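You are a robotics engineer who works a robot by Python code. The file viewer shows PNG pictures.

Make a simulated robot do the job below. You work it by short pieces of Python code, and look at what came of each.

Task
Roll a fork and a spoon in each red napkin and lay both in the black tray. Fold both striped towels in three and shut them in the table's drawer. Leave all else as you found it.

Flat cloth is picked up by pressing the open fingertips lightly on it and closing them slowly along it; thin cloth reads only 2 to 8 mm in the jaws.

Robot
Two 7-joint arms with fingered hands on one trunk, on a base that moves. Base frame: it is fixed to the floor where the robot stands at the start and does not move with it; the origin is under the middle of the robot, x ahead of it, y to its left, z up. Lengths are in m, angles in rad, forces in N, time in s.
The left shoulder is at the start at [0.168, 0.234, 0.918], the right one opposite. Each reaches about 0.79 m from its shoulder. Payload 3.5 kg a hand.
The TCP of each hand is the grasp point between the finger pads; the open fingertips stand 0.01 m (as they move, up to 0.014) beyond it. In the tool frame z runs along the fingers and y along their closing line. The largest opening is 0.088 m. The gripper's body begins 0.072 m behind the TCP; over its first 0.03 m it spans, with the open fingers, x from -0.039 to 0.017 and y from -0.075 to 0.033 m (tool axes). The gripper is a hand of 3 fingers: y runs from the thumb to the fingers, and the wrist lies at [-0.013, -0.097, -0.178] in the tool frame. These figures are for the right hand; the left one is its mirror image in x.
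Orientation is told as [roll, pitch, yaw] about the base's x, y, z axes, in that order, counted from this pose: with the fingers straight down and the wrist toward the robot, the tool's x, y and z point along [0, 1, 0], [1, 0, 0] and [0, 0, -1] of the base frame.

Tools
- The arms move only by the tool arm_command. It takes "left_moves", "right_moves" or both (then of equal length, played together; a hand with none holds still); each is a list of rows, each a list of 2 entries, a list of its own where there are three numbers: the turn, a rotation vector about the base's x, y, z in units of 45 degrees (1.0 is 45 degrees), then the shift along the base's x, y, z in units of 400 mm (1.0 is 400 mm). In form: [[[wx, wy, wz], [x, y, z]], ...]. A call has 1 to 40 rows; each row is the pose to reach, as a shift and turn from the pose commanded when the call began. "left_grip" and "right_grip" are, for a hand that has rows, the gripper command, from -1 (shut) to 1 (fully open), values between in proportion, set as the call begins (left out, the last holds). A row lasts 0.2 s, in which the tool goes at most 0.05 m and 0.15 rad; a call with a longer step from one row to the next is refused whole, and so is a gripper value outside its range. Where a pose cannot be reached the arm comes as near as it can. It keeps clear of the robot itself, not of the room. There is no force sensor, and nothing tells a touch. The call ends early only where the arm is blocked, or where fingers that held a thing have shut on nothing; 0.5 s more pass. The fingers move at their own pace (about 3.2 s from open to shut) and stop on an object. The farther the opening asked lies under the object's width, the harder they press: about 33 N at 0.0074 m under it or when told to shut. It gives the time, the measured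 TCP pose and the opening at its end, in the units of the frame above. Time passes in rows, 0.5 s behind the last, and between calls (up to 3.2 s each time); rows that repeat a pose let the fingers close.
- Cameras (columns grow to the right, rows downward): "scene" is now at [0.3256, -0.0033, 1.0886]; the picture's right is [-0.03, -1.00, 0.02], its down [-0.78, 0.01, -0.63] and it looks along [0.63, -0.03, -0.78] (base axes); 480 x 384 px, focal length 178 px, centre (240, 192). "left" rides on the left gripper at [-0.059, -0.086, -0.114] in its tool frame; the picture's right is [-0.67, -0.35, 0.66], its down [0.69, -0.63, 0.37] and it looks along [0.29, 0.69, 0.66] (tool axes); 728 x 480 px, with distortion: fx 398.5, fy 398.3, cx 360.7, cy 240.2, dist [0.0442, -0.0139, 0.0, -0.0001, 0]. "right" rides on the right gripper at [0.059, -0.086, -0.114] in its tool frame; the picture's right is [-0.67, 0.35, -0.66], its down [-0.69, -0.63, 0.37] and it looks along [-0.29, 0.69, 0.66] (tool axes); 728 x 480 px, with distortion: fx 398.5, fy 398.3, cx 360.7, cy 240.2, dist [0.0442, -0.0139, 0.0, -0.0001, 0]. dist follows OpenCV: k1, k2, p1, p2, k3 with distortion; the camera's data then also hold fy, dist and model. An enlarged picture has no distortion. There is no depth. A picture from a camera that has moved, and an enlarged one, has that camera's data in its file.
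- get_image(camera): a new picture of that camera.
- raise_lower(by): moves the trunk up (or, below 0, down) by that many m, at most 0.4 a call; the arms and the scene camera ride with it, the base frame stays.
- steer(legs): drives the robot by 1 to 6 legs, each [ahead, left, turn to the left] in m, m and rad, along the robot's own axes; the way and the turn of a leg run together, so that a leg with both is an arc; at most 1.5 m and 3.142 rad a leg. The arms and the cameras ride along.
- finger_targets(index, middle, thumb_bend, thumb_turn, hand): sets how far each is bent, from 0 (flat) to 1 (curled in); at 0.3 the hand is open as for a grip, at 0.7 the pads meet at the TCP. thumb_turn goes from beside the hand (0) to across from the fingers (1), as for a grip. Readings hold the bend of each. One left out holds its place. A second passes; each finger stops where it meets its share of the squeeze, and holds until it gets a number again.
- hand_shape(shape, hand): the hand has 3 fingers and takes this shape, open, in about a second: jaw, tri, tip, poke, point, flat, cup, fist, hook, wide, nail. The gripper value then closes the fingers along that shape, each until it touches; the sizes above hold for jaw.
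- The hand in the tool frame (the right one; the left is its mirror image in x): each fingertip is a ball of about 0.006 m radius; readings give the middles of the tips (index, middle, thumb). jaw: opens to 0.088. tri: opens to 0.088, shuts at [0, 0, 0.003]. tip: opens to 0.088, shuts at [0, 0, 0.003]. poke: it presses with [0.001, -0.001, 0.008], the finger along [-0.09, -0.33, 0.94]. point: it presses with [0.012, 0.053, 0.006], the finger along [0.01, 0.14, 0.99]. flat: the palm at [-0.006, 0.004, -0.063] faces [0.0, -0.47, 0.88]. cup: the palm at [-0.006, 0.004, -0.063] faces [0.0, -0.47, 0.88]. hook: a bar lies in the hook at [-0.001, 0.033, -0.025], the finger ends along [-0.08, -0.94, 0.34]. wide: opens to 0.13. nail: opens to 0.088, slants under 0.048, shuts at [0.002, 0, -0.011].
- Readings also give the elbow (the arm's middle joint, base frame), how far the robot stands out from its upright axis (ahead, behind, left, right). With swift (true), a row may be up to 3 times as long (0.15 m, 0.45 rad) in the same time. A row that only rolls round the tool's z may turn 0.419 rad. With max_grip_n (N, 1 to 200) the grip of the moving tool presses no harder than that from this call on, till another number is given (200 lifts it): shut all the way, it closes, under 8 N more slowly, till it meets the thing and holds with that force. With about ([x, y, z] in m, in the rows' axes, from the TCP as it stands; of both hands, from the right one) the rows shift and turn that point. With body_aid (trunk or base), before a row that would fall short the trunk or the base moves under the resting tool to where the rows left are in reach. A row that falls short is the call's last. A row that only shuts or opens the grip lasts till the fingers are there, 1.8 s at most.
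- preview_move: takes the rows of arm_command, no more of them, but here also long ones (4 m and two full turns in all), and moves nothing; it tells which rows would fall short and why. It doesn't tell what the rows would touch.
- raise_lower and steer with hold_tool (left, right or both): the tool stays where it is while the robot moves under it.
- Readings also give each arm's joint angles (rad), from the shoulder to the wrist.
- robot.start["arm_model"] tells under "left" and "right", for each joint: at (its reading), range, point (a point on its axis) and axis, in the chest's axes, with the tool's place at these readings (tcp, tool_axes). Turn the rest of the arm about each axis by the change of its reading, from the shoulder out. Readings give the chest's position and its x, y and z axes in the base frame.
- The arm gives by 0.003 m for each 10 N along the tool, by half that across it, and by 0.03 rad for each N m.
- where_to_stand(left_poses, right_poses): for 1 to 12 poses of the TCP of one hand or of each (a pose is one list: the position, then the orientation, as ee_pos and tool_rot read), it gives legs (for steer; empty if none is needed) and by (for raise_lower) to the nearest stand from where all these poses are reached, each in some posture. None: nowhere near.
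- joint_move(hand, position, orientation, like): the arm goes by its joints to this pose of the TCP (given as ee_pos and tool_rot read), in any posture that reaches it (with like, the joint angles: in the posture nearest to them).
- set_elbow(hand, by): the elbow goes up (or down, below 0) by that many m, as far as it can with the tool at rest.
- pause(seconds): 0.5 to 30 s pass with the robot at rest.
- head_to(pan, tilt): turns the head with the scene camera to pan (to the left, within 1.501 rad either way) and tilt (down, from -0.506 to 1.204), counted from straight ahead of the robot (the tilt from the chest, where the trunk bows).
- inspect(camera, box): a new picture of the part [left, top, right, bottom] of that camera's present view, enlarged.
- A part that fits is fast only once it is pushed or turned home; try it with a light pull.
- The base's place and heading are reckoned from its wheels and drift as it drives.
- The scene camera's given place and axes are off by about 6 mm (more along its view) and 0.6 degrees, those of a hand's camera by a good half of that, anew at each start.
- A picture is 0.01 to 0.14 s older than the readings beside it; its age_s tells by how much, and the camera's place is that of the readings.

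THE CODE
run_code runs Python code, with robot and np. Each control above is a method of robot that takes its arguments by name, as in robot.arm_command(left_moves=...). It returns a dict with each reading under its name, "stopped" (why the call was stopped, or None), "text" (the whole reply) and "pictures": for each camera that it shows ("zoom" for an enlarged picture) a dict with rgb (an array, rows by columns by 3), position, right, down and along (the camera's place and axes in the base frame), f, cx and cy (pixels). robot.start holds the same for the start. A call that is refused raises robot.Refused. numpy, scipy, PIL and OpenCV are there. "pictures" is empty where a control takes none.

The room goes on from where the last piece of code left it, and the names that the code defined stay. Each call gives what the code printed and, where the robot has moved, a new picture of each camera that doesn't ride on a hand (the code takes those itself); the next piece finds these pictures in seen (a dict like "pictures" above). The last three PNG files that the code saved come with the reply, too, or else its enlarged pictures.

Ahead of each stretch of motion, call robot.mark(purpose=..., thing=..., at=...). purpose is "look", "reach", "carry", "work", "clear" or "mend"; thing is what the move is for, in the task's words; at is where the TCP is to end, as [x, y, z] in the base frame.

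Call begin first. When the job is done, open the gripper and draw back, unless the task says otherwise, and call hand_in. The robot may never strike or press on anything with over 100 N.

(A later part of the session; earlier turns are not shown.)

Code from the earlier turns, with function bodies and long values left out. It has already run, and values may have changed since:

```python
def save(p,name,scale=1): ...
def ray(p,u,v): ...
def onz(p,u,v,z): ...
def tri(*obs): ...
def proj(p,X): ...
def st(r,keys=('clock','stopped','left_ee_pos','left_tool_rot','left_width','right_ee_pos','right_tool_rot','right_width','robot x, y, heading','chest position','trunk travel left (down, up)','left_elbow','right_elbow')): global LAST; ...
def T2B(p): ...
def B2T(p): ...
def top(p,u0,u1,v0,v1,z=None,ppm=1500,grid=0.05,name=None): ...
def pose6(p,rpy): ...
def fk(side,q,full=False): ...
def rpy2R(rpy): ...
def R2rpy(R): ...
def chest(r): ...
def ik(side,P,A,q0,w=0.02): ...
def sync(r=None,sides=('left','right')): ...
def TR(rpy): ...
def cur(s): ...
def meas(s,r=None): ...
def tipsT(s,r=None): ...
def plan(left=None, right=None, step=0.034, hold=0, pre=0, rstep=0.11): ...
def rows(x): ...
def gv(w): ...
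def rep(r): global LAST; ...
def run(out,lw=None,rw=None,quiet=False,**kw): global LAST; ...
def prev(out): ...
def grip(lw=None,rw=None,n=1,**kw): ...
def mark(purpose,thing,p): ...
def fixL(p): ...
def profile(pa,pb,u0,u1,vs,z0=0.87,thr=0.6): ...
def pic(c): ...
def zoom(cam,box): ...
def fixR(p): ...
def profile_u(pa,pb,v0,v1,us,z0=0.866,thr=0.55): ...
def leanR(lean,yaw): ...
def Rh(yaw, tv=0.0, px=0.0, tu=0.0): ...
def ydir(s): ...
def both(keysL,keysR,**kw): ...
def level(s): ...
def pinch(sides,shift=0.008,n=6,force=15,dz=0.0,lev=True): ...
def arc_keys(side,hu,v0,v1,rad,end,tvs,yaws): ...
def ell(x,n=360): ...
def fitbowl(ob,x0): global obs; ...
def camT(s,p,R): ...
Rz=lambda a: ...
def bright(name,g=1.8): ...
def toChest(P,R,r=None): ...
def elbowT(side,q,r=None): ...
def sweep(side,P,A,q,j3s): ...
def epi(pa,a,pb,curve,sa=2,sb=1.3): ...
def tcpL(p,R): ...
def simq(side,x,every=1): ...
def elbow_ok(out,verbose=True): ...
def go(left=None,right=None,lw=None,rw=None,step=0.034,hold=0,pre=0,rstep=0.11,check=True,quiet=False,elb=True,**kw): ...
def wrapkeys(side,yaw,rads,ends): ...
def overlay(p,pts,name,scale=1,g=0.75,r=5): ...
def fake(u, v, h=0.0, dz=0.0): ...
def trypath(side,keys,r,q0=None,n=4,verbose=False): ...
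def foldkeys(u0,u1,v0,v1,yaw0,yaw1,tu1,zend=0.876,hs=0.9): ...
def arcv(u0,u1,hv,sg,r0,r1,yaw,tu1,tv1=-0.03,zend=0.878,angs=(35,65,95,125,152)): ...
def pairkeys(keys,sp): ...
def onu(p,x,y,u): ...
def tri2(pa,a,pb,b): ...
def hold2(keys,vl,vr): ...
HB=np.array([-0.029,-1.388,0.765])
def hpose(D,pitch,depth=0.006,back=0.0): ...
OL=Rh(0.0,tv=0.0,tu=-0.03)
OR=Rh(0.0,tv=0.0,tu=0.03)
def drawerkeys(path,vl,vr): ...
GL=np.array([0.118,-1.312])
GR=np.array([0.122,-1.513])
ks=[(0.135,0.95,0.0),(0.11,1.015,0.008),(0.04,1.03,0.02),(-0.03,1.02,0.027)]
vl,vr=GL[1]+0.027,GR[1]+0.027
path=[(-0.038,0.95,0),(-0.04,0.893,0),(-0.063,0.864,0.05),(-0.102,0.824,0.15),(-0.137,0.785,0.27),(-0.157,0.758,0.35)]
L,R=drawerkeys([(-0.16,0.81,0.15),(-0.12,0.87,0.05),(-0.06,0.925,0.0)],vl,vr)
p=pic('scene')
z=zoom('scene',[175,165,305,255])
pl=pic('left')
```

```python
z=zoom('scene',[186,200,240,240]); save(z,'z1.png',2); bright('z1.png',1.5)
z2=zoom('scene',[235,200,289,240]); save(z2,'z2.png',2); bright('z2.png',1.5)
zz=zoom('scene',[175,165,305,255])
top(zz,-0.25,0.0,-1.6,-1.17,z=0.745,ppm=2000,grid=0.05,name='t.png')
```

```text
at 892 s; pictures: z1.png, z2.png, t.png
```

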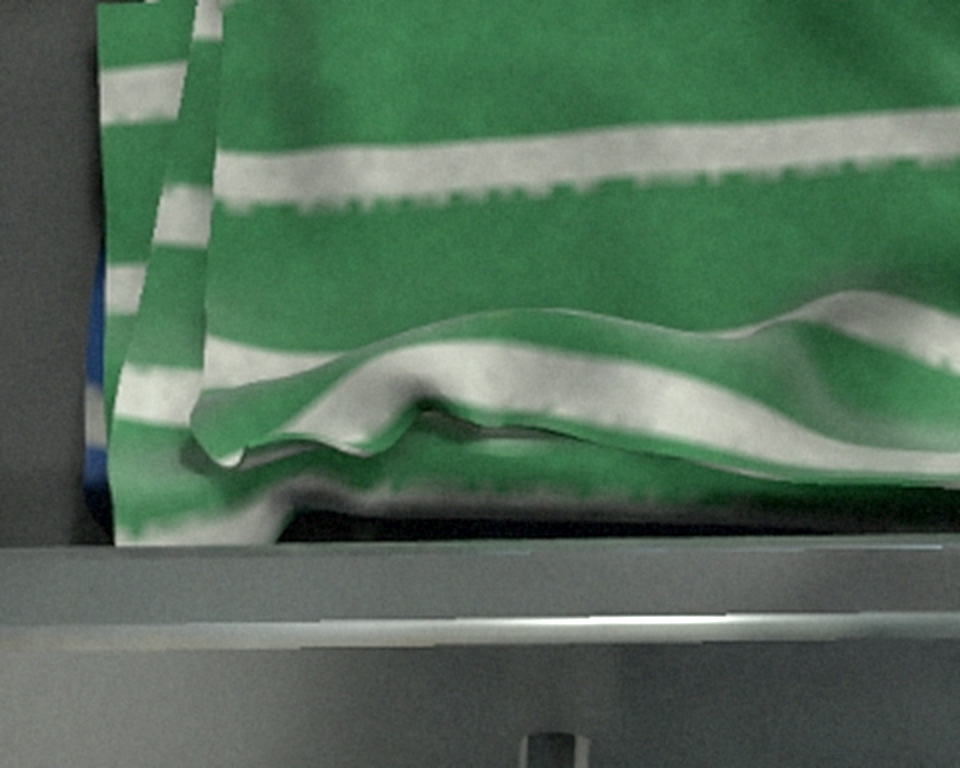

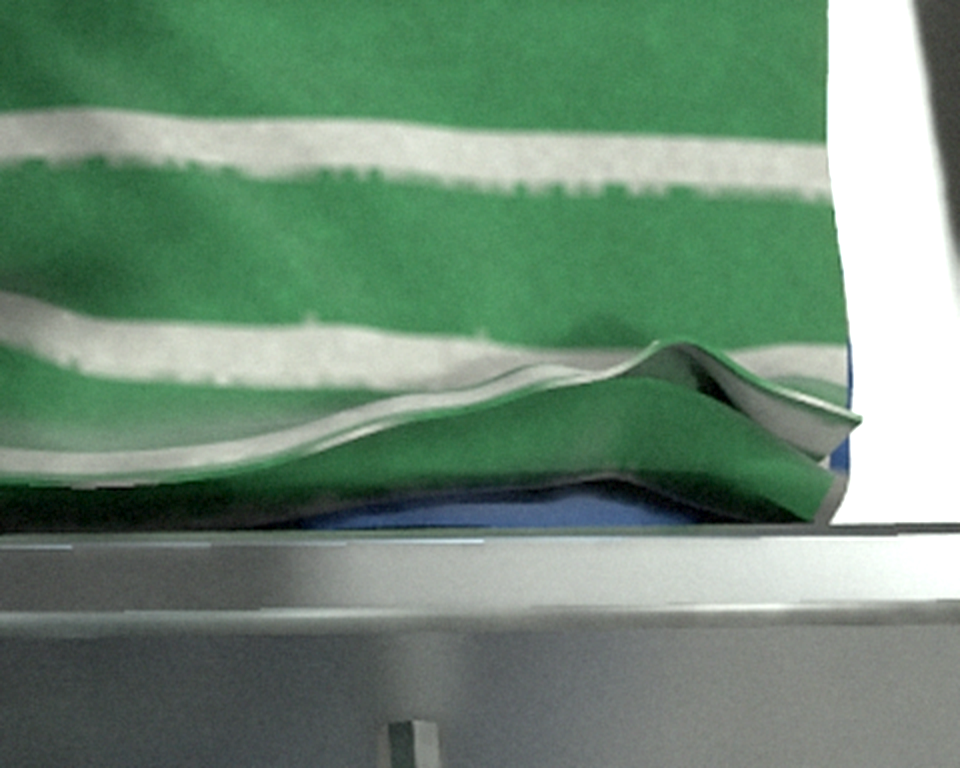

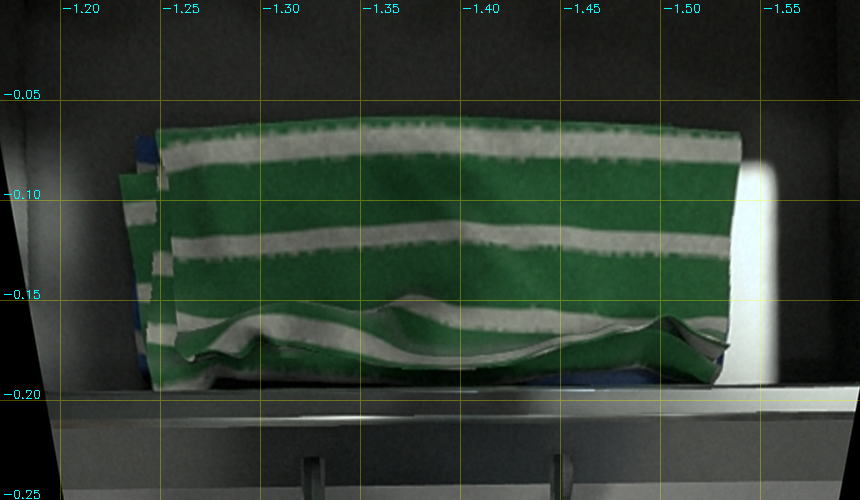

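```python
pr=pic('right'); save(pr,'r.png',1); bright('r.png',1.5)
```

```text
at 892 s; pictures: r.png
```

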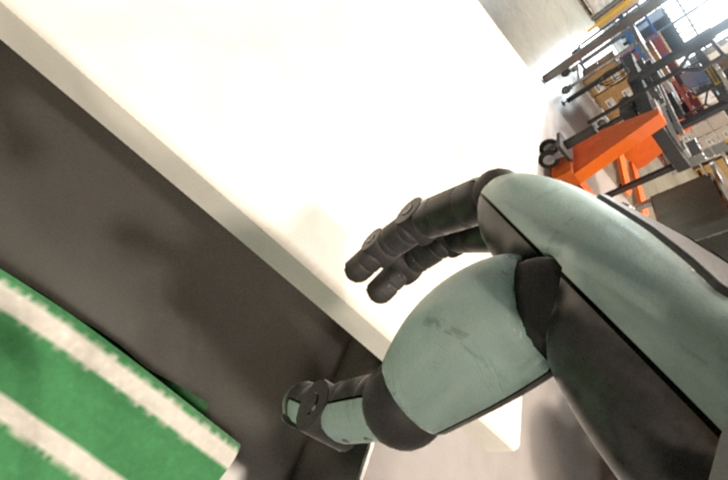

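```python
S_old=(z,z2,zz)
for (u,v) in [(-0.714,-1.275),(-0.714,-1.33),(-0.714,-1.385)]:
    rr=fake(u,v); du=u+0.548; dv=v+1.394
    print('stand',u,v)
    trypath('left',[([-0.06+du,vl+dv,0.925],OL),([-0.13,-1.30,0.83],Rh(0,tv=0.2)),([-0.135,-1.30,0.755],Rh(0,tv=0.3)),([-0.19,-1.30,0.752],Rh(0,tv=0.35))],rr,verbose=True)
    trypath('right',[([-0.06+du,vr+dv,0.925],OR),([-0.13,-1.48,0.83],Rh(0,tv=0.2)),([-0.135,-1.48,0.755],Rh(0,tv=0.3)),([-0.19,-1.48,0.752],Rh(0,tv=0.35)),([-0.19,-1.45,0.89],Rh(0,tv=0.1)),hpose(0.25,0.4,0.0105,0.07),hpose(0.25,0.4,0.0105),hpose(0.14,0.5,0.0105),hpose(0.0,0.6,0.0105)],rr,verbose=True)
```

```text
stand -0.714 -1.275
   left [-0.226 -1.166  0.925] err 0.000 0.00 elb [-0.38 -0.87  1.12] margin 0.32 j4 [ 1.52  1.03 -1.23  2.19  1.46 -1.76  2.09]
   left [-0.13 -1.3   0.83] err 0.000 0.00 elb [-0.33 -1.04  1.05] margin 0.80 j2 [ 1.53  0.4  -1.27  1.27  1.44 -1.58  1.71]
   left [-0.135 -1.3    0.755] err 0.000 0.00 elb [-0.34 -1.06  1.01] margin 0.69 j2 [ 1.43  0.29 -1.3   1.06  1.4  -1.45  1.55]
   left [-0.19  -1.3    0.752] err 0.000 0.00 elb [-0.34 -1.03  1.01] margin 0.78 j2 [ 1.4   0.37 -1.33  1.32  1.44 -1.56  1.76]
   right [-0.226 -1.367  0.925] err 0.000 0.00 elb [-0.39 -1.63  0.97] margin 0.36 j4 [ 1.06  0.64 -0.65  2.15  1.52 -2.42  2.07]
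   right [-0.13 -1.48  0.83] err 0.000 0.00 elb [-0.41 -1.66  0.95] margin 0.89 j4 [ 0.92  0.69 -0.49  1.62  1.29 -1.9   1.28]
   right [-0.135 -1.48   0.755] err 0.000 0.00 elb [-0.42 -1.64  0.92] margin 1.02 j2 [ 0.88  0.62 -0.54  1.44  1.2  -1.75  1.15]
   right [-0.19  -1.48   0.752] err 0.000 0.00 elb [-0.45 -1.66  0.91] margin 0.85 j4 [ 0.77  0.68 -0.55  1.67  1.29 -1.88  1.3 ]
   right [-0.19 -1.45  0.89] err 0.000 0.00 elb [-0.42 -1.68  0.96] margin 0.51 j4 [ 0.92  0.78 -0.51  2.    1.44 -2.14  1.65]
   right [-0.302 -1.388  0.82 ] err 0.000 0.00 elb [-0.51 -1.68  0.88] margin 0.08 j4 [ 0.57  0.71 -1.01  2.43  0.35 -2.02  1.92]
   right [-0.275 -1.388  0.755] err 0.000 0.00 elb [-0.5  -1.68  0.89] margin 0.31 j4 [ 0.62  0.74 -1.13  2.2   0.18 -1.76  1.98]
   right [-0.164 -1.388  0.756] err 0.000 0.00 elb [-0.44 -1.66  0.91] margin 0.64 j4 [ 0.82  0.72 -1.14  1.87  0.12 -1.46  1.96]
   right [-0.023 -1.388  0.756] err 0.000 0.00 elb [-0.39 -1.6   0.94] margin 0.96 j2 [ 1.07  0.56 -1.2   1.27 -0.03 -1.03  1.96]
stand -0.714 -1.33
   left [-0.226 -1.221  0.925] err 0.000 0.00 elb [-0.38 -0.92  1.12] margin 0.32 j4 [ 1.52  1.03 -1.23  2.19  1.46 -1.76  2.09]
   left [-0.13 -1.3   0.83] err 0.000 0.00 elb [-0.33 -1.04  1.05] margin 0.97 j2 [ 1.48  0.57 -1.26  1.42  1.44 -1.57  1.68]
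   left [-0.135 -1.3    0.755] err 0.000 0.00 elb [-0.34 -1.06  1.01] margin 0.86 j2 [ 1.38  0.46 -1.29  1.23  1.4  -1.45  1.55]
   left [-0.19  -1.3    0.752] err 0.000 0.00 elb [-0.34 -1.04  1.01] margin 0.94 j2 [ 1.35  0.54 -1.33  1.47  1.44 -1.54  1.73]
   right [-0.226 -1.422  0.925] err 0.000 0.00 elb [-0.39 -1.68  0.97] margin 0.36 j4 [ 1.06  0.64 -0.65  2.15  1.52 -2.42  2.07]
   right [-0.13 -1.48  0.83] err 0.000 0.00 elb [-0.39 -1.68  0.95] margin 0.92 j4 [ 1.    0.6  -0.58  1.59  1.26 -1.93  1.39]
   right [-0.135 -1.48   0.755] err 0.000 0.00 elb [-0.4  -1.66  0.93] margin 0.94 j2 [ 0.95  0.53 -0.63  1.42  1.18 -1.78  1.26]
   right [-0.19  -1.48   0.752] err 0.000 0.00 elb [-0.43 -1.69  0.91] margin 0.87 j4 [ 0.85  0.59 -0.64  1.64  1.27 -1.92  1.43]
   right [-0.19 -1.45  0.89] err 0.000 0.00 elb [-0.39 -1.69  0.96] margin 0.55 j4 [ 1.02  0.66 -0.62  1.96  1.43 -2.23  1.79]
   right [-0.302 -1.388  0.82 ] err 0.000 0.00 elb [-0.46 -1.68  0.88] margin 0.18 j4 [ 0.75  0.56 -1.17  2.33  0.47 -2.24  2.14]
   right [-0.275 -1.388  0.755] err 0.000 0.00 elb [-0.45 -1.69  0.89] margin 0.40 j4 [ 0.81  0.6  -1.31  2.11  0.32 -1.96  2.19]
   right [-0.164 -1.388  0.756] err 0.000 0.00 elb [-0.4  -1.67  0.93] margin 0.73 j4 [ 1.02  0.6  -1.34  1.79  0.24 -1.62  2.15]
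   right [-0.023 -1.388  0.756] err 0.000 0.00 elb [-0.36 -1.61  0.97] margin 0.85 j2 [ 1.23  0.45 -1.41  1.17  0.09 -1.13  2.14]
stand -0.714 -1.385
   left [-0.226 -1.276  0.925] err 0.000 0.00 elb [-0.38 -0.98  1.12] margin 0.32 j4 [ 1.52  1.03 -1.23  2.19  1.46 -1.76  2.09]
   left [-0.13 -1.3   0.83] err 0.000 0.00 elb [-0.34 -1.05  1.06] margin 0.98 j4 [ 1.43  0.72 -1.25  1.53  1.43 -1.53  1.62]
   left [-0.135 -1.3    0.755] err 0.000 0.00 elb [-0.35 -1.07  1.02] margin 1.02 j2 [ 1.34  0.62 -1.28  1.35  1.4  -1.42  1.5 ]
   left [-0.19  -1.3    0.752] err 0.000 0.00 elb [-0.36 -1.04  1.02] margin 0.94 j4 [ 1.31  0.69 -1.31  1.57  1.43 -1.5   1.67]
   right [-0.226 -1.477  0.925] err 0.000 0.00 elb [-0.39 -1.74  0.97] margin 0.36 j4 [ 1.06  0.64 -0.65  2.15  1.52 -2.42  2.07]
   right [-0.13 -1.48  0.83] err 0.000 0.00 elb [-0.38 -1.7   0.95] margin 0.90 j2 [ 1.08  0.49 -0.66  1.53  1.23 -1.95  1.49]
   right [-0.135 -1.48   0.755] err 0.000 0.00 elb [-0.39 -1.68  0.93] margin 0.84 j2 [ 1.02  0.44 -0.71  1.35  1.16 -1.78  1.36]
   right [-0.19  -1.48   0.752] err 0.000 0.00 elb [-0.41 -1.71  0.91] margin 0.89 j2 [ 0.93  0.48 -0.72  1.58  1.24 -1.94  1.53]
   right [-0.19 -1.45  0.89] err 0.000 0.00 elb [-0.37 -1.7   0.96] margin 0.58 j6 [ 1.1   0.53 -0.7   1.88  1.41 -2.28  1.9 ]
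   right [-0.302 -1.388  0.82 ] err 0.000 0.00 elb [-0.43 -1.68  0.88] margin 0.32 j4 [ 0.87  0.39 -1.25  2.19  0.59 -2.39  2.3 ]
   right [-0.275 -1.388  0.755] err 0.000 0.00 elb [-0.41 -1.69  0.9 ] margin 0.53 j4 [ 0.95  0.44 -1.41  1.98  0.46 -2.09  2.34]
   right [-0.164 -1.388  0.756] err 0.000 0.00 elb [-0.37 -1.67  0.95] margin 0.71 j7 [ 1.16  0.45 -1.46  1.66  0.36 -1.71  2.29]
   right [-0.023 -1.388  0.756] err 0.000 0.00 elb [-0.35 -1.61  0.98] margin 0.69 j2 [ 1.35  0.29 -1.56  1.01  0.2  -1.16  2.23]
at 892 s; pictures: none, as the robot has not moved
```

```python
mark('reach','drawer handle',hpose(0.25,0.4,0.0105)[0])
r=robot.steer(legs=[[-0.172,0.055,0.0]]); LAST=r; sync()
print(r['stopped'], r['robot x, y, heading'], B2T([*r['robot x, y, heading'][:2],0]))
print(cur('left'),cur('right'))
p=pic('scene'); save(p,'s.png',2)
pl=pic('left'); save(pl,'l.png',1); bright('l.png',1.3); pr=pic('right'); save(pr,'r.png',1); bright('r.png',1.3)
```

```text
None [-0.0974, -0.0559, 0.108] [-0.7176 -1.3409  0.    ]
(array([-0.2312, -1.2311,  0.9252]), array([-0.028,  0.004, -0.002])) (array([-0.2307, -1.4322,  0.9248]), array([ 0.031, -0.002,  0.005]))
at 894 s; pictures: scene, s.png, l.png, r.png
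```

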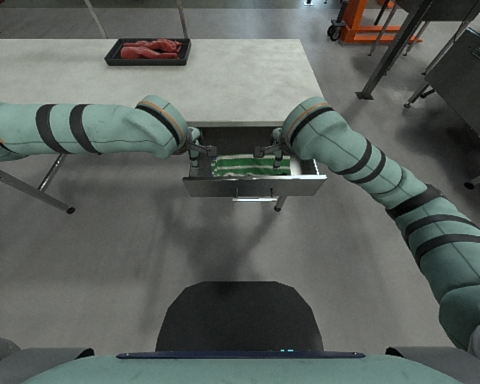

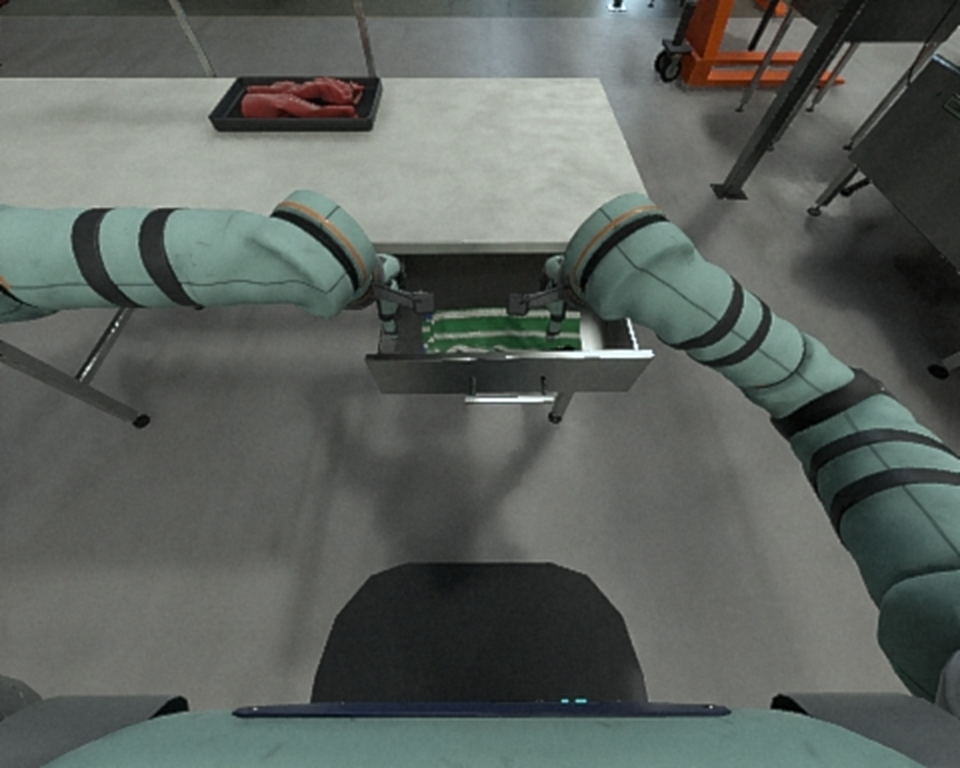

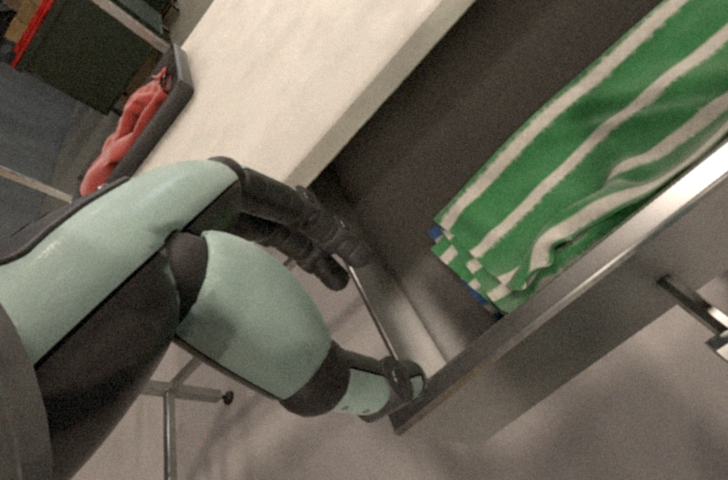

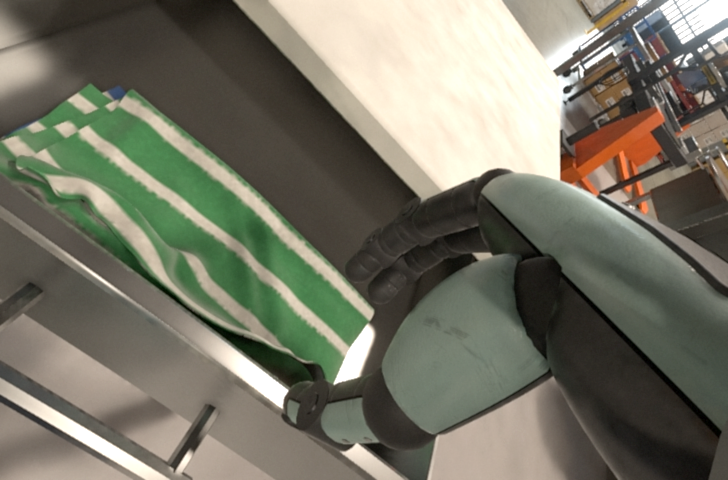

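```python
za=zoom('right',[0,100,220,280]); save(za,'za.png',1)
zb=zoom('left',[460,170,660,330]); save(zb,'zb.png',1)
zc=zoom('right',[130,230,350,410]); save(zc,'zc.png',1)
print(za['rgb'].shape,zb['rgb'].shape, z['rgb'].shape)
```

```text
(479, 728, 3) (479, 728, 3) (384, 480, 3)
at 894 s; pictures: za.png, zb.png, zc.png
```

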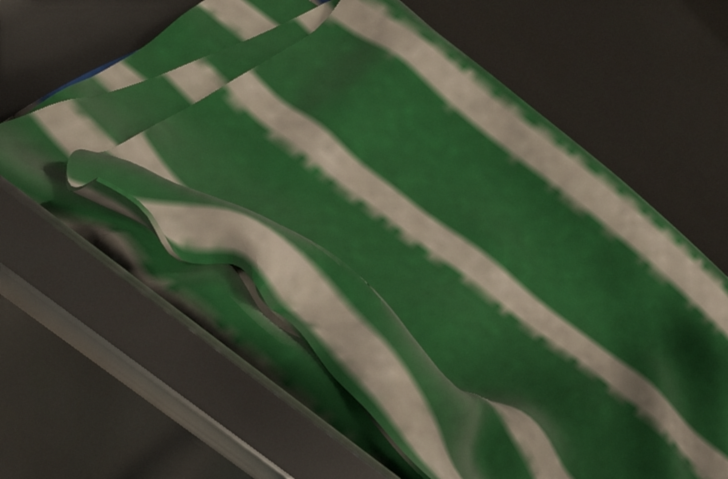

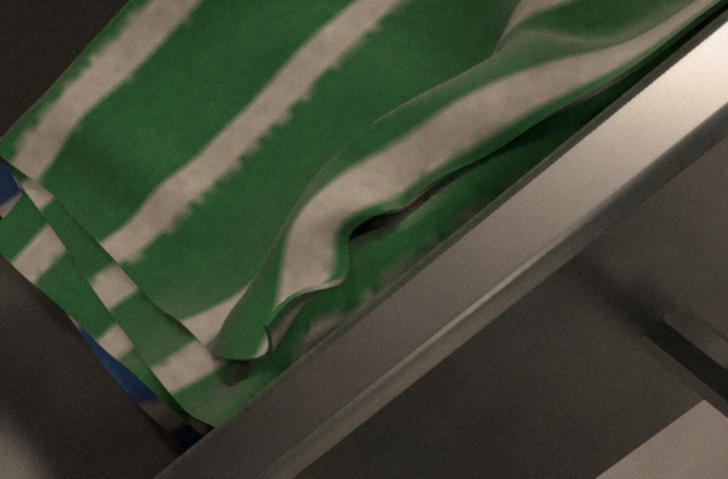

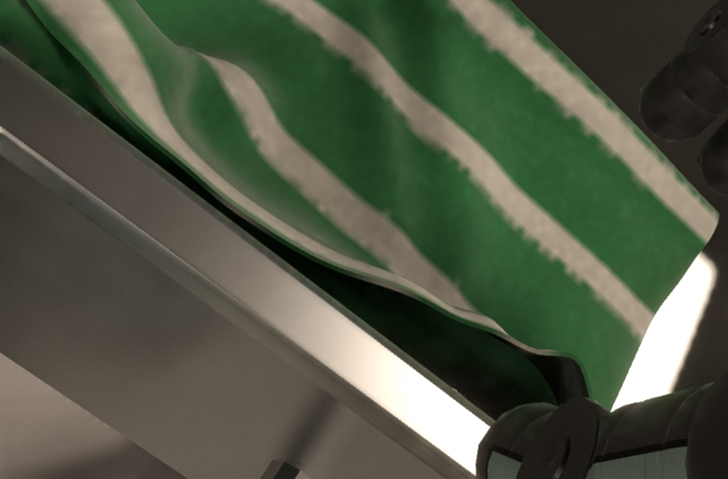

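```python
print('notch',tri2(za,(234,266),zb,(351,236)))
print('corner',tri2(za,(76,186),zb,(264,356)))
print('far-left top corner',tri2(za,(338,2),zb,(0,157)))
print('stripe2 left',tri2(za,(238,82),zb,(108,248)))
print('hump',tri2(za,(470,393),zb,(497,46)))
z1o,z2o,zzo=S_old
print('notch w/ scene',tri2(za,(234,266),z1o,(428/2,405/2)))
print('right peak',tri2(zc,(560,354),z2o,(678/2,343/2)))
print('right far corner',tri2(zc,(717,215),zzo,(785/2,260/2)))
```

```text
notch (array([-0.1705, -1.3005,  0.7486]), np.float64(0.006929844689737687))
corner (array([-0.1804, -1.2656,  0.7489]), np.float64(0.006479051438919004))
far-left top corner (array([-0.0655, -1.2448,  0.7306]), np.float64(0.015587482181050554))
stripe2 left (array([-0.1107, -1.2507,  0.7225]), np.float64(0.009385944551590893))
hump (array([-0.1419, -1.362 ,  0.7226]), np.float64(0.006947527281613252))
notch w/ scene (array([-0.1621, -1.2956,  0.7246]), np.float64(0.0018110141257588397))
right peak (array([-0.1705, -1.4983,  0.7729]), np.float64(0.0026083146841492156))
right far corner (array([-0.0699, -1.5412,  0.7472]), np.float64(0.003919095124851345))
at 894 s; pictures: none, as the robot has not moved
```

```python
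zh=zoom('scene',[175,145,335,225])
hb=HB+[-0.254,0,0]
pts=[hb+[0,0.0735,0],hb,hb-[0,0.0735,0],[-0.221,-1.18,0.826],[-0.221,-1.59,0.826],[-0.221,-1.385,0.826],[-0.235,-1.385,0.826],[-0.17,-1.30,0.76],[-0.17,-1.498,0.773]]
overlay(zh,pts,'o.png',g=1.4)
pr=pic('right'); overlay(pr,pts,'o2.png',g=1.3)
print(HB)
```

```text
[-0.029 -1.388  0.765]
at 894 s; pictures: o.png, o2.png
```

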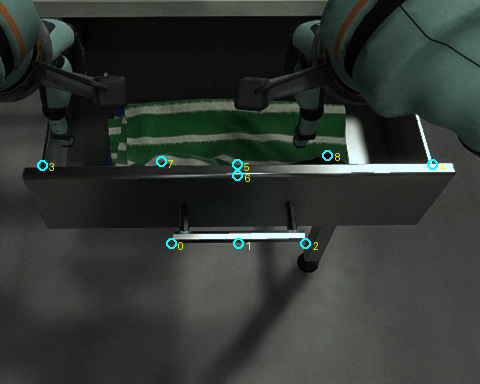

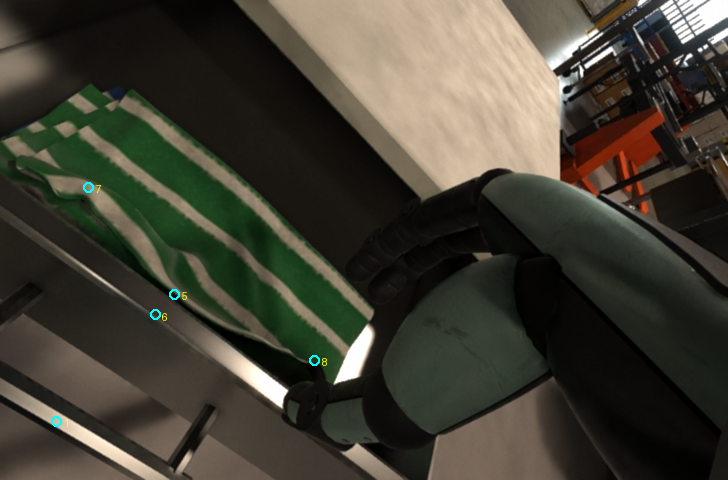

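```python
mark('work','green striped towel',[-0.186,-1.39,0.752])
vl2,vr2=-1.303,-1.49
L0,R0=drawerkeys([(-0.132,0.80,0.4),(-0.135,0.763,0.45)],vl2,vr2)
L0=[([-0.165,-1.28,0.875],Rh(0,tv=0.2,tu=-0.03))]+L0; R0=[([-0.165,-1.47,0.875],Rh(0,tv=0.2,tu=0.03))]+R0
r=go(left=L0,right=R0,lw=0.0,rw=0.0,step=0.026,max_grip_n=15)
L1,R1=drawerkeys([(-0.16,0.756,0.45),(-0.186,0.751,0.45)],vl2,vr2)
r=go(left=L1,right=R1,step=0.012)
p=pic('scene'); save(p,'s.png',2)
pl=pic('left'); save(pl,'l.png',1); bright('l.png',1.3); pr=pic('right'); save(pr,'r.png',1); bright('r.png',1.3)
```

```text
9 rows: every row is in reach
left elbow clearance 0.311 at [-0.342 -1.082  1.018] end q [ 1.4   0.43 -1.22  1.05  1.6  -1.51  1.37] min|j6| 1.51
right elbow clearance 0.334 at [-0.389 -1.666  0.949] end q [ 1.03  0.48 -0.57  1.23  1.33 -1.89  1.2 ] min|j6| 1.89
t 896.6 stopped None 
  left: [-0.1352 -1.3035  0.7628] [-0.028  0.449 -0.012] w=0.0 err=[-0.0984 -0.5088 -0.2   ] 
  right: [-0.1349 -1.4897  0.7636] [0.031 0.45  0.011] w=0.0 err=[0.0439 0.356  0.6   ]
  NOTE ["left joints allow a turn about the tool's z of: [1.222, -0.873]", "right joints allow a turn about the tool's z of: [1.222, -1.222]"]
  elbows [-0.34  -1.078  1.021] [-0.394 -1.655  0.937]
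5 rows: every row is in reach
left elbow clearance 0.311 at [-0.342 -1.075  1.017] end q [ 1.35  0.53 -1.28  1.35  1.55 -1.52  1.58] min|j6| 1.5
right elbow clearance 0.338 at [-0.397 -1.657  0.932] end q [ 0.88  0.53 -0.58  1.5   1.35 -1.98  1.36] min|j6| 1.91
t 898.3 stopped None 
  left: [-0.1865 -1.3027  0.7511] [-0.028  0.449 -0.012] w=0.0 err=[-0.5353  0.2433  0.1   ] 
  right: [-0.1866 -1.49    0.752 ] [0.031 0.449 0.011] w=0.0 err=[-0.5929 -0.0919  1.    ]
  NOTE ["left joints allow a turn about the tool's z of: [1.571, -1.222]", "right joints allow a turn about the tool's z of: [1.047, -1.745]"]
  elbows [-0.349 -1.045  1.013] [-0.425 -1.683  0.912]
at 898 s; pictures: scene, s.png, l.png, r.png
```

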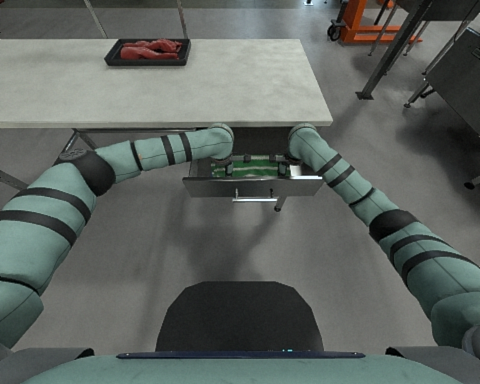

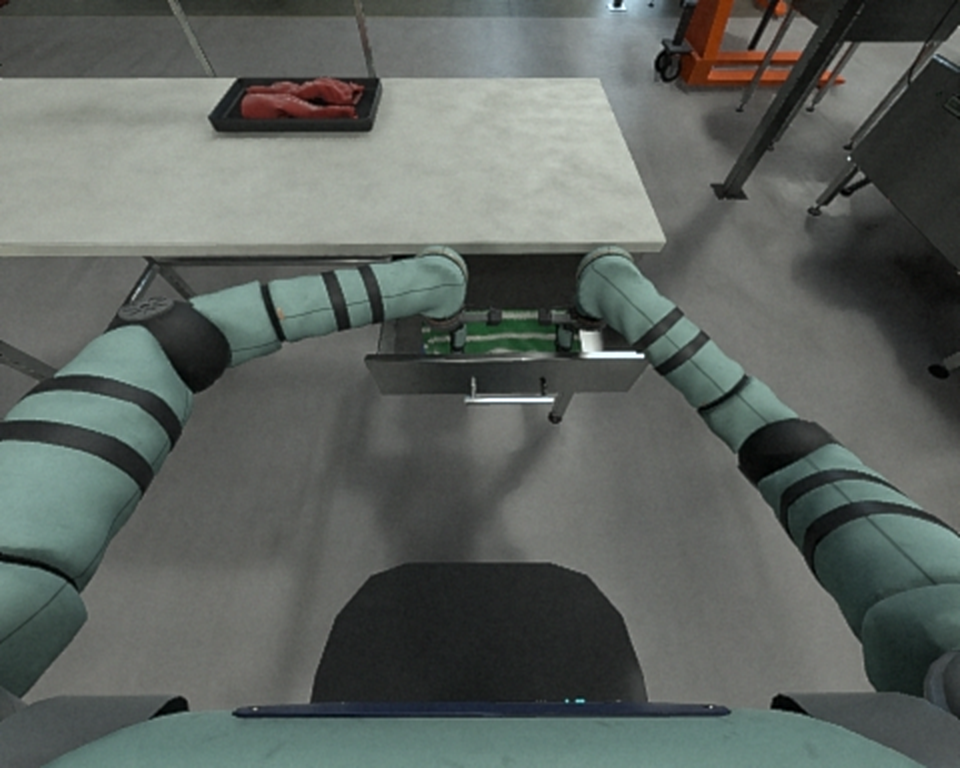

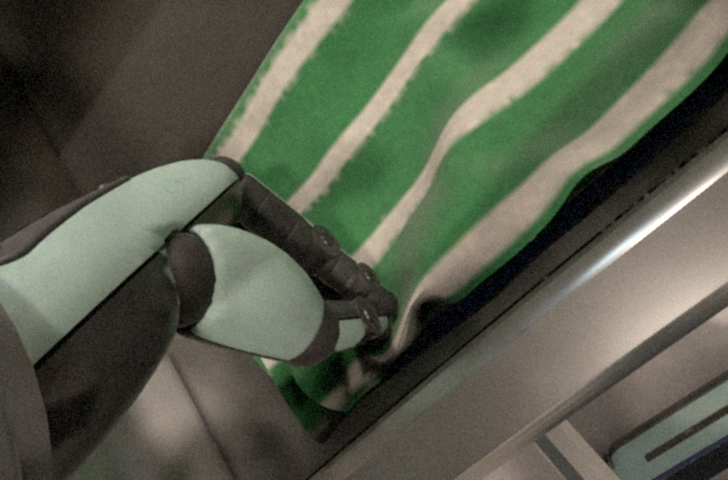

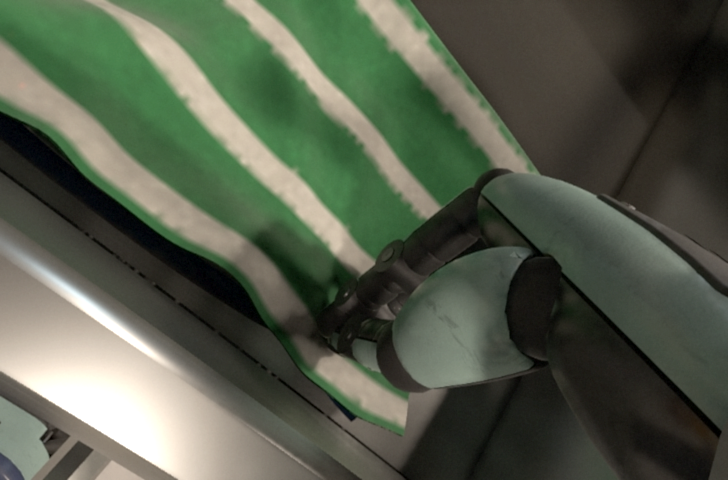

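```python
mark('clear','green striped towel',[-0.2,-1.46,0.875])
L=[([-0.178,vl2,0.79],Rh(0,tv=0.42,tu=-0.03)),([-0.18,-1.28,0.86],Rh(0,tv=0.25,tu=-0.03)),([-0.215,-1.24,0.90],Rh(0,tv=0.1,tu=-0.03))]
R=[([-0.178,vr2,0.79],Rh(0,tv=0.42,tu=0.03)),([-0.18,-1.48,0.855],Rh(0,tv=0.25,tu=0.03)),([-0.215,-1.455,0.875],Rh(0,tv=0.05,tu=0.02))]
r=go(left=L,right=R,step=0.028)
p=pic('scene'); save(p,'s.png',2)
pl=pic('left'); save(pl,'l.png',1); bright('l.png',1.3); pr=pic('right'); save(pr,'r.png',1); bright('r.png',1.3)
```

```text
7 rows: every row is in reach
left elbow clearance 0.317 at [-0.345 -1.045  1.024] end q [ 1.47  0.96 -1.21  2.05  1.49 -1.71  1.97] min|j6| 1.56
right elbow clearance 0.35 at [-0.407 -1.693  0.939] end q [ 0.91  0.62 -0.6   2.06  1.32 -2.24  1.8 ] min|j6| 2.03
t 900.3 stopped None 
  left: [-0.2152 -1.2401  0.9005] [-0.033  0.098 -0.005] w=0.0 err=[-0.1978 -0.1129  0.5   ] 
  right: [-0.2154 -1.4544  0.8762] [ 0.024  0.047 -0.001] w=0.0 err=[-0.4683  0.5669  1.2   ]
  NOTE ["left joints allow a turn about the tool's z of: [2.443, -1.571]", "right joints allow a turn about the tool's z of: [0.349, -2.618]"]
  elbows [-0.371 -0.944  1.101] [-0.418 -1.704  0.932]
at 900 s; pictures: scene, s.png, l.png, r.png
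```

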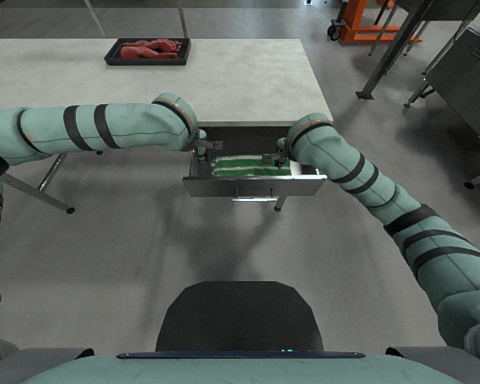

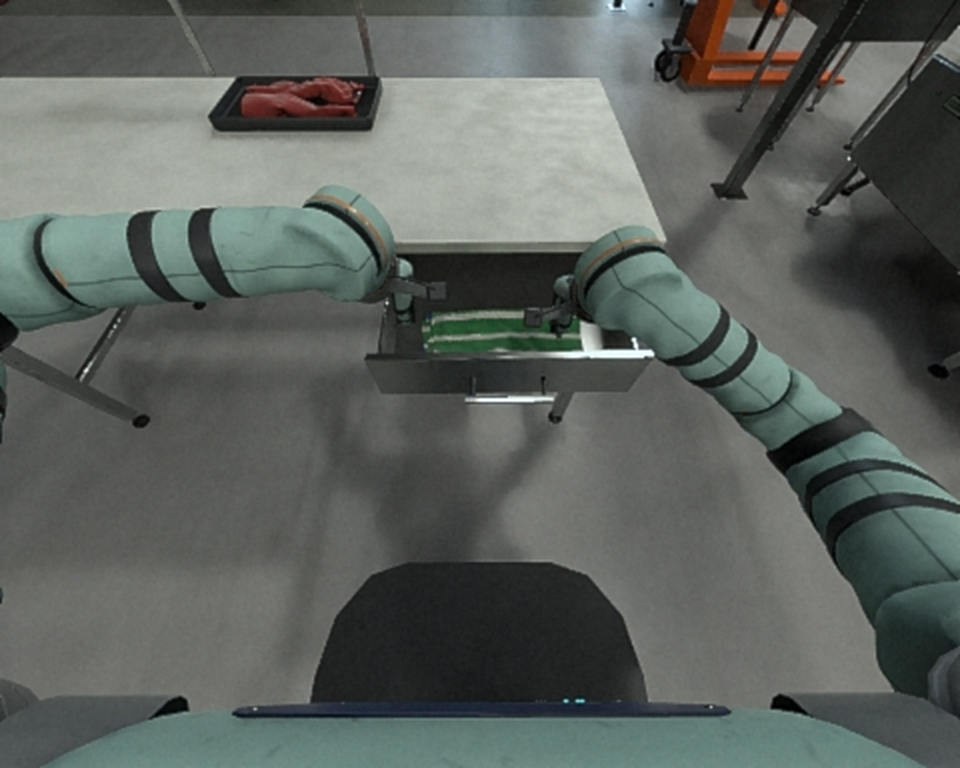

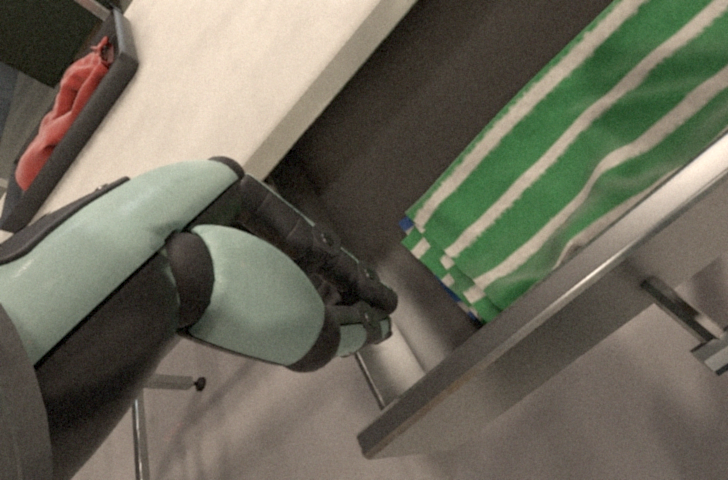

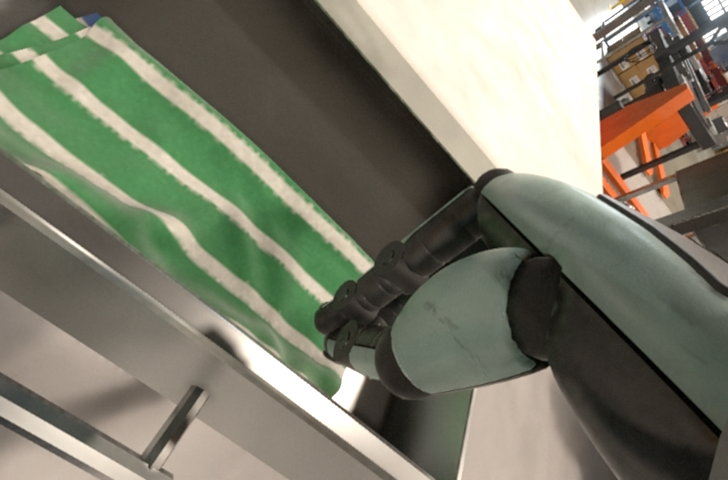

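```python
D0=0.254
mark('reach','drawer handle',hpose(D0,0.4,0.0105)[0])
R=[([-0.275,-1.415,0.865],Rh(0,tv=-0.2)),hpose(D0,0.4,0.0105,0.055)]
L=[([-0.23,-1.17,0.915],Rh(0,tv=0.0,tu=-0.03)),([-0.24,-1.12,0.92],Rh(0,tv=-0.05,tu=-0.03))]
r=go(left=L,right=R,lw=0.088,rw=0.04,step=0.028)
pr=pic('right'); hb=HB+[-D0,0,0]
pts=[hb+[0,0.0735,0],hb+[0,0.04,0],hb,hb-[0,0.0735,0]]
overlay(pr,pts,'o2.png',g=1.3)
zh=zoom('scene',[195,155,315,235]); overlay(zh,pts+list(tipsT('right')),'o.png',g=1.4)
print(tipsT('right'))
```

```text
6 rows: every row is in reach
left elbow clearance 0.388 at [-0.383 -0.928  1.102] end q [ 1.3   1.43 -1.13  2.33  1.3  -1.45  1.81] min|j6| 1.45
right elbow clearance 0.364 at [-0.424 -1.7    0.923] end q [ 0.8   0.55 -1.22  2.26  0.47 -2.21  2.18] min|j6| 2.21
t 902.8 stopped None 
  left: [-0.2406 -1.12    0.9205] [-0.033 -0.047 -0.   ] w=0.0858 err=[-0.5933 -0.0516  0.5   ] 
  right: [-0.3008 -1.3877  0.8065] [ 0.002 -0.401  0.002] w=0.0402 err=[-0.5148  0.2007  0.5128]
  NOTE ["left joints allow a turn about the tool's z of: [2.443, -0.698]", "right joints allow a turn about the tool's z of: [1.047, -2.967]"]
  elbows [-0.474 -0.846  1.129] [-0.456 -1.684  0.882]
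[[-0.2758 -1.3828  0.813 ]
 [-0.2764 -1.3977  0.8136]
 [-0.3252 -1.388   0.7941]]
at 903 s; pictures: scene, o2.png, o.png
```

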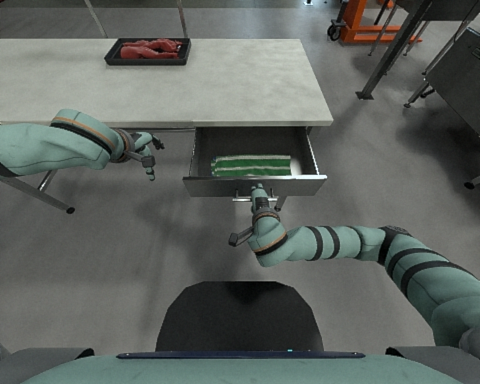

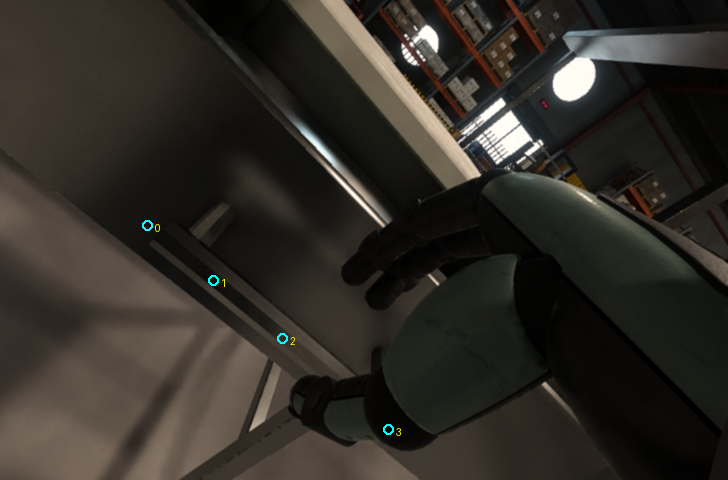

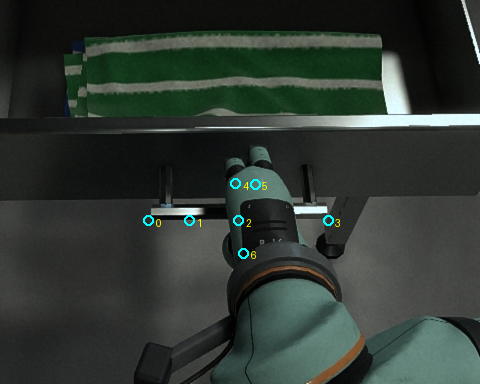

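```python
r=go(right=[hpose(D0,0.4,0.0105)],step=0.02)
r=grip(rw=0.0,n=1,max_grip_n=25)
print(r['right_width'], tipsT('right'))
if r['right_width']>0.005:
    mark('work','drawer',hpose(0.002,0.6,0.0105)[0])
    r=go(right=[hpose(0.235,0.415,0.0105),hpose(0.14,0.5,0.0105),hpose(0.03,0.58,0.0105)],step=0.018)
    r=go(right=[hpose(0.002,0.6,0.0105)],step=0.007)
    print(tipsT('right'))
p=pic('scene'); save(p,'s.png',2)
pr=pic('right'); save(pr,'r.png',1); bright('r.png',1.4)
pl=pic('left'); save(pl,'l.png',1); bright('l.png',1.4)
```

```text
3 rows: every row is in reach
right elbow clearance 0.382 at [-0.446 -1.688  0.894] end q [ 0.84  0.58 -1.33  2.09  0.35 -1.98  2.21] min|j6| 1.98
t 903.8 stopped None 
  left: [-0.2405 -1.12    0.9204] [-0.033 -0.047 -0.   ] w=0.0858 err=[-0.4933 -0.0516  0.4   ] 
  right: [-0.2787 -1.3882  0.7558] [ 0.    -0.401  0.002] w=0.0402 err=[ 0.2087 -0.1569  0.4711]
  NOTE ["right joints allow a turn about the tool's z of: [1.047, -3.142]"]
  elbows [-0.474 -0.846  1.129] [-0.445 -1.689  0.894]
t 906.5 stopped None 
  left: [-0.2399 -1.1194  0.9201] [-0.033 -0.047 -0.   ] w=0.0858 err=[0.0067 0.6484 0.1   ] 
  right: [-0.2783 -1.3868  0.7536] [-0.    -0.396  0.004] w=0.0051 err=[ 0.5087  1.2431 -1.7289]
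  NOTE ["right joints allow a turn about the tool's z of: [1.047, -3.142]"]
0.0051 [[-0.269  -1.3865  0.7548]
 [-0.2735 -1.396   0.7532]
 [-0.2757 -1.3868  0.7553]]
13 rows: every row is in reach
right elbow clearance 0.317 at [-0.367 -1.627  0.966] end q [ 1.22  0.47 -1.42  1.29  0.15 -1.24  2.15] min|j6| 1.24
t 909.4 stopped None 
  left: [-0.2398 -1.1192  0.9195] [-0.033 -0.047 -0.   ] w=0.0858 err=[ 0.1067  0.8484 -0.5   ] 
  right: [-0.0538 -1.3866  0.7529] [-0.002 -0.576  0.002] w=0.0031 err=[-0.6661  1.3487 -3.3171]
  NOTE ["right joints allow a turn about the tool's z of: [1.396, -2.443]"]
  elbows [-0.474 -0.845  1.129] [-0.368 -1.629  0.966]
5 rows: every row is in reach
right elbow clearance 0.313 at [-0.361 -1.608  0.971] end q [ 1.26  0.42 -1.45  1.13  0.11 -1.13  2.16] min|j6| 1.13
t 910.7 stopped None 
  left: [-0.2398 -1.1194  0.9196] [-0.033 -0.047 -0.   ] w=0.0858 err=[ 0.1067  0.6484 -0.4   ] 
  right: [-0.0262 -1.3861  0.7528] [-0.005 -0.59   0.007] w=0.0031 err=[-1.3545  1.7158 -3.534 ]
  NOTE ["right joints allow a turn about the tool's z of: [1.222, -2.094]"]
  elbows [-0.474 -0.845  1.129] [-0.364 -1.611  0.97 ]
[[-0.0194 -1.3792  0.7548]
 [-0.0251 -1.3945  0.7531]
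 [-0.0238 -1.3848  0.7532]]
at 911 s; pictures: scene, s.png, r.png, l.png
```

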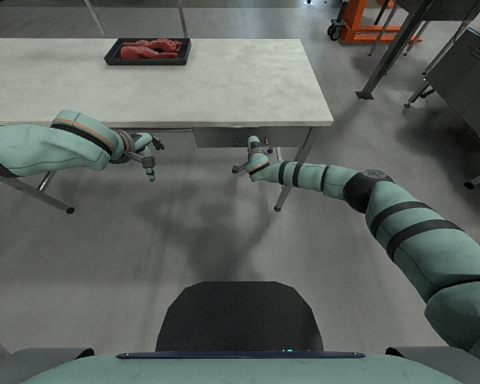

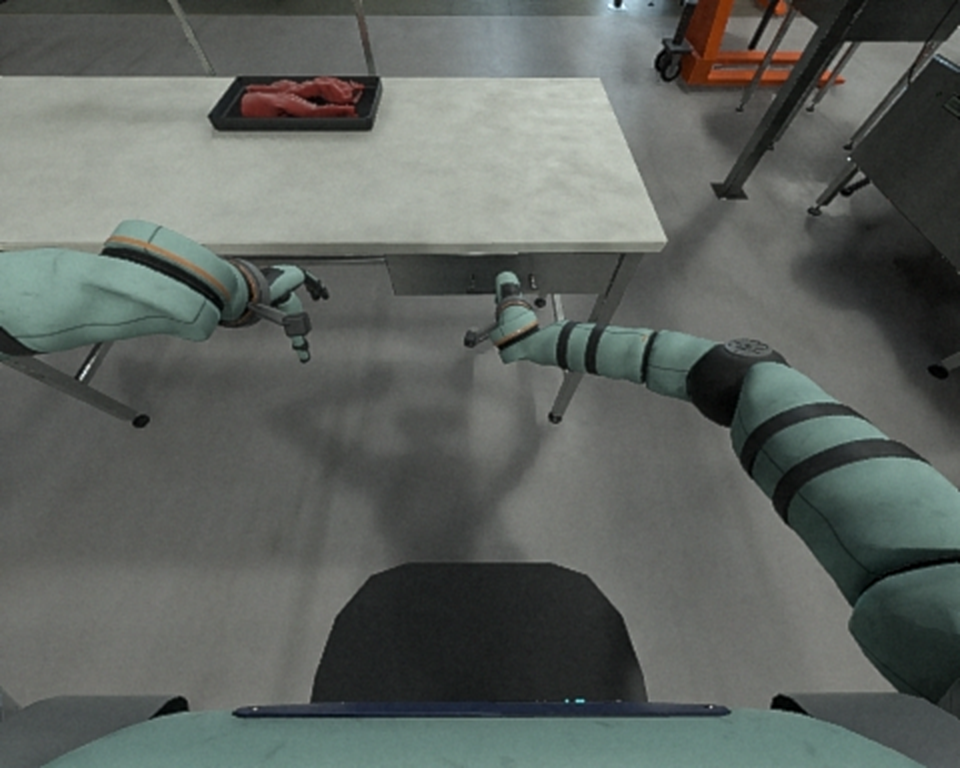

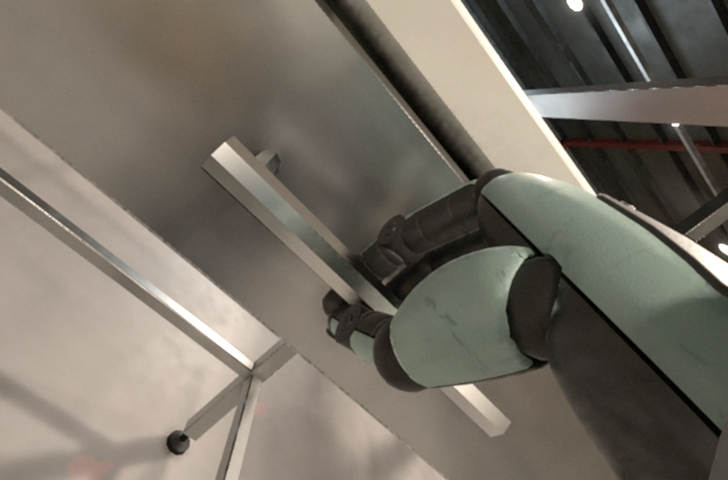

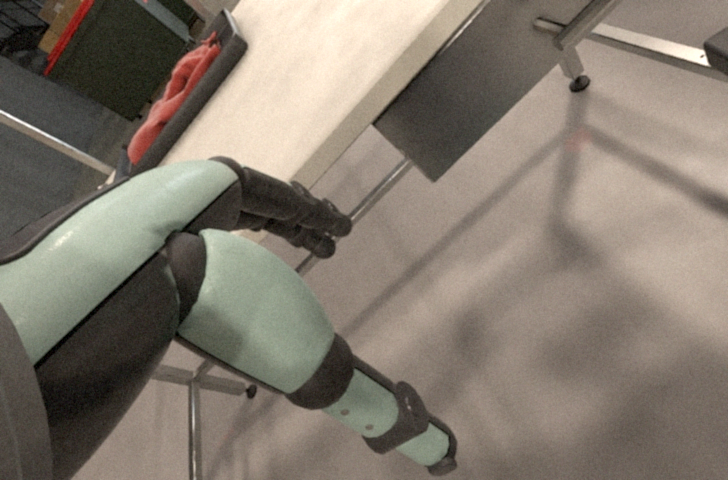

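```python
print('bar L',B2T(onz(pr,218,153,0.765)).round(4),'bar R',B2T(onz(pr,500,428,0.765)).round(4))
pts=[HB+[0,0.0735,0],HB,HB-[0,0.0735,0]]+[[0,v,0.861] for v in(-1.33,-1.36,-1.39,-1.43)]+[[0,v,0.83] for v in(-1.33,-1.36,-1.39)]+[[0.015,v,0.826] for v in(-1.33,-1.36,-1.39)]
overlay(pr,pts,'o2.png',g=1.4)
pts=[HB+[0,0.0735,0]]+[[0,v,0.861] for v in(-1.1,-1.2,-1.3)]+[[0,v,0.83] for v in(-1.1,-1.2,-1.3)]+[[0.015,v,0.826] for v in(-1.2,-1.3)]
zl=zoom('left',[340,0,620,190]); overlay(zl,pts,'o.png',g=1.4)
zs=zoom('scene',[180,110,340,170]); save(zs,'z.png',2); bright('z.png',1.5)
```

```text
bar L [-0.0326 -1.3156  0.765 ] bar R [-0.0316 -1.4671  0.765 ]
at 911 s; pictures: o2.png, o.png, z.png
```

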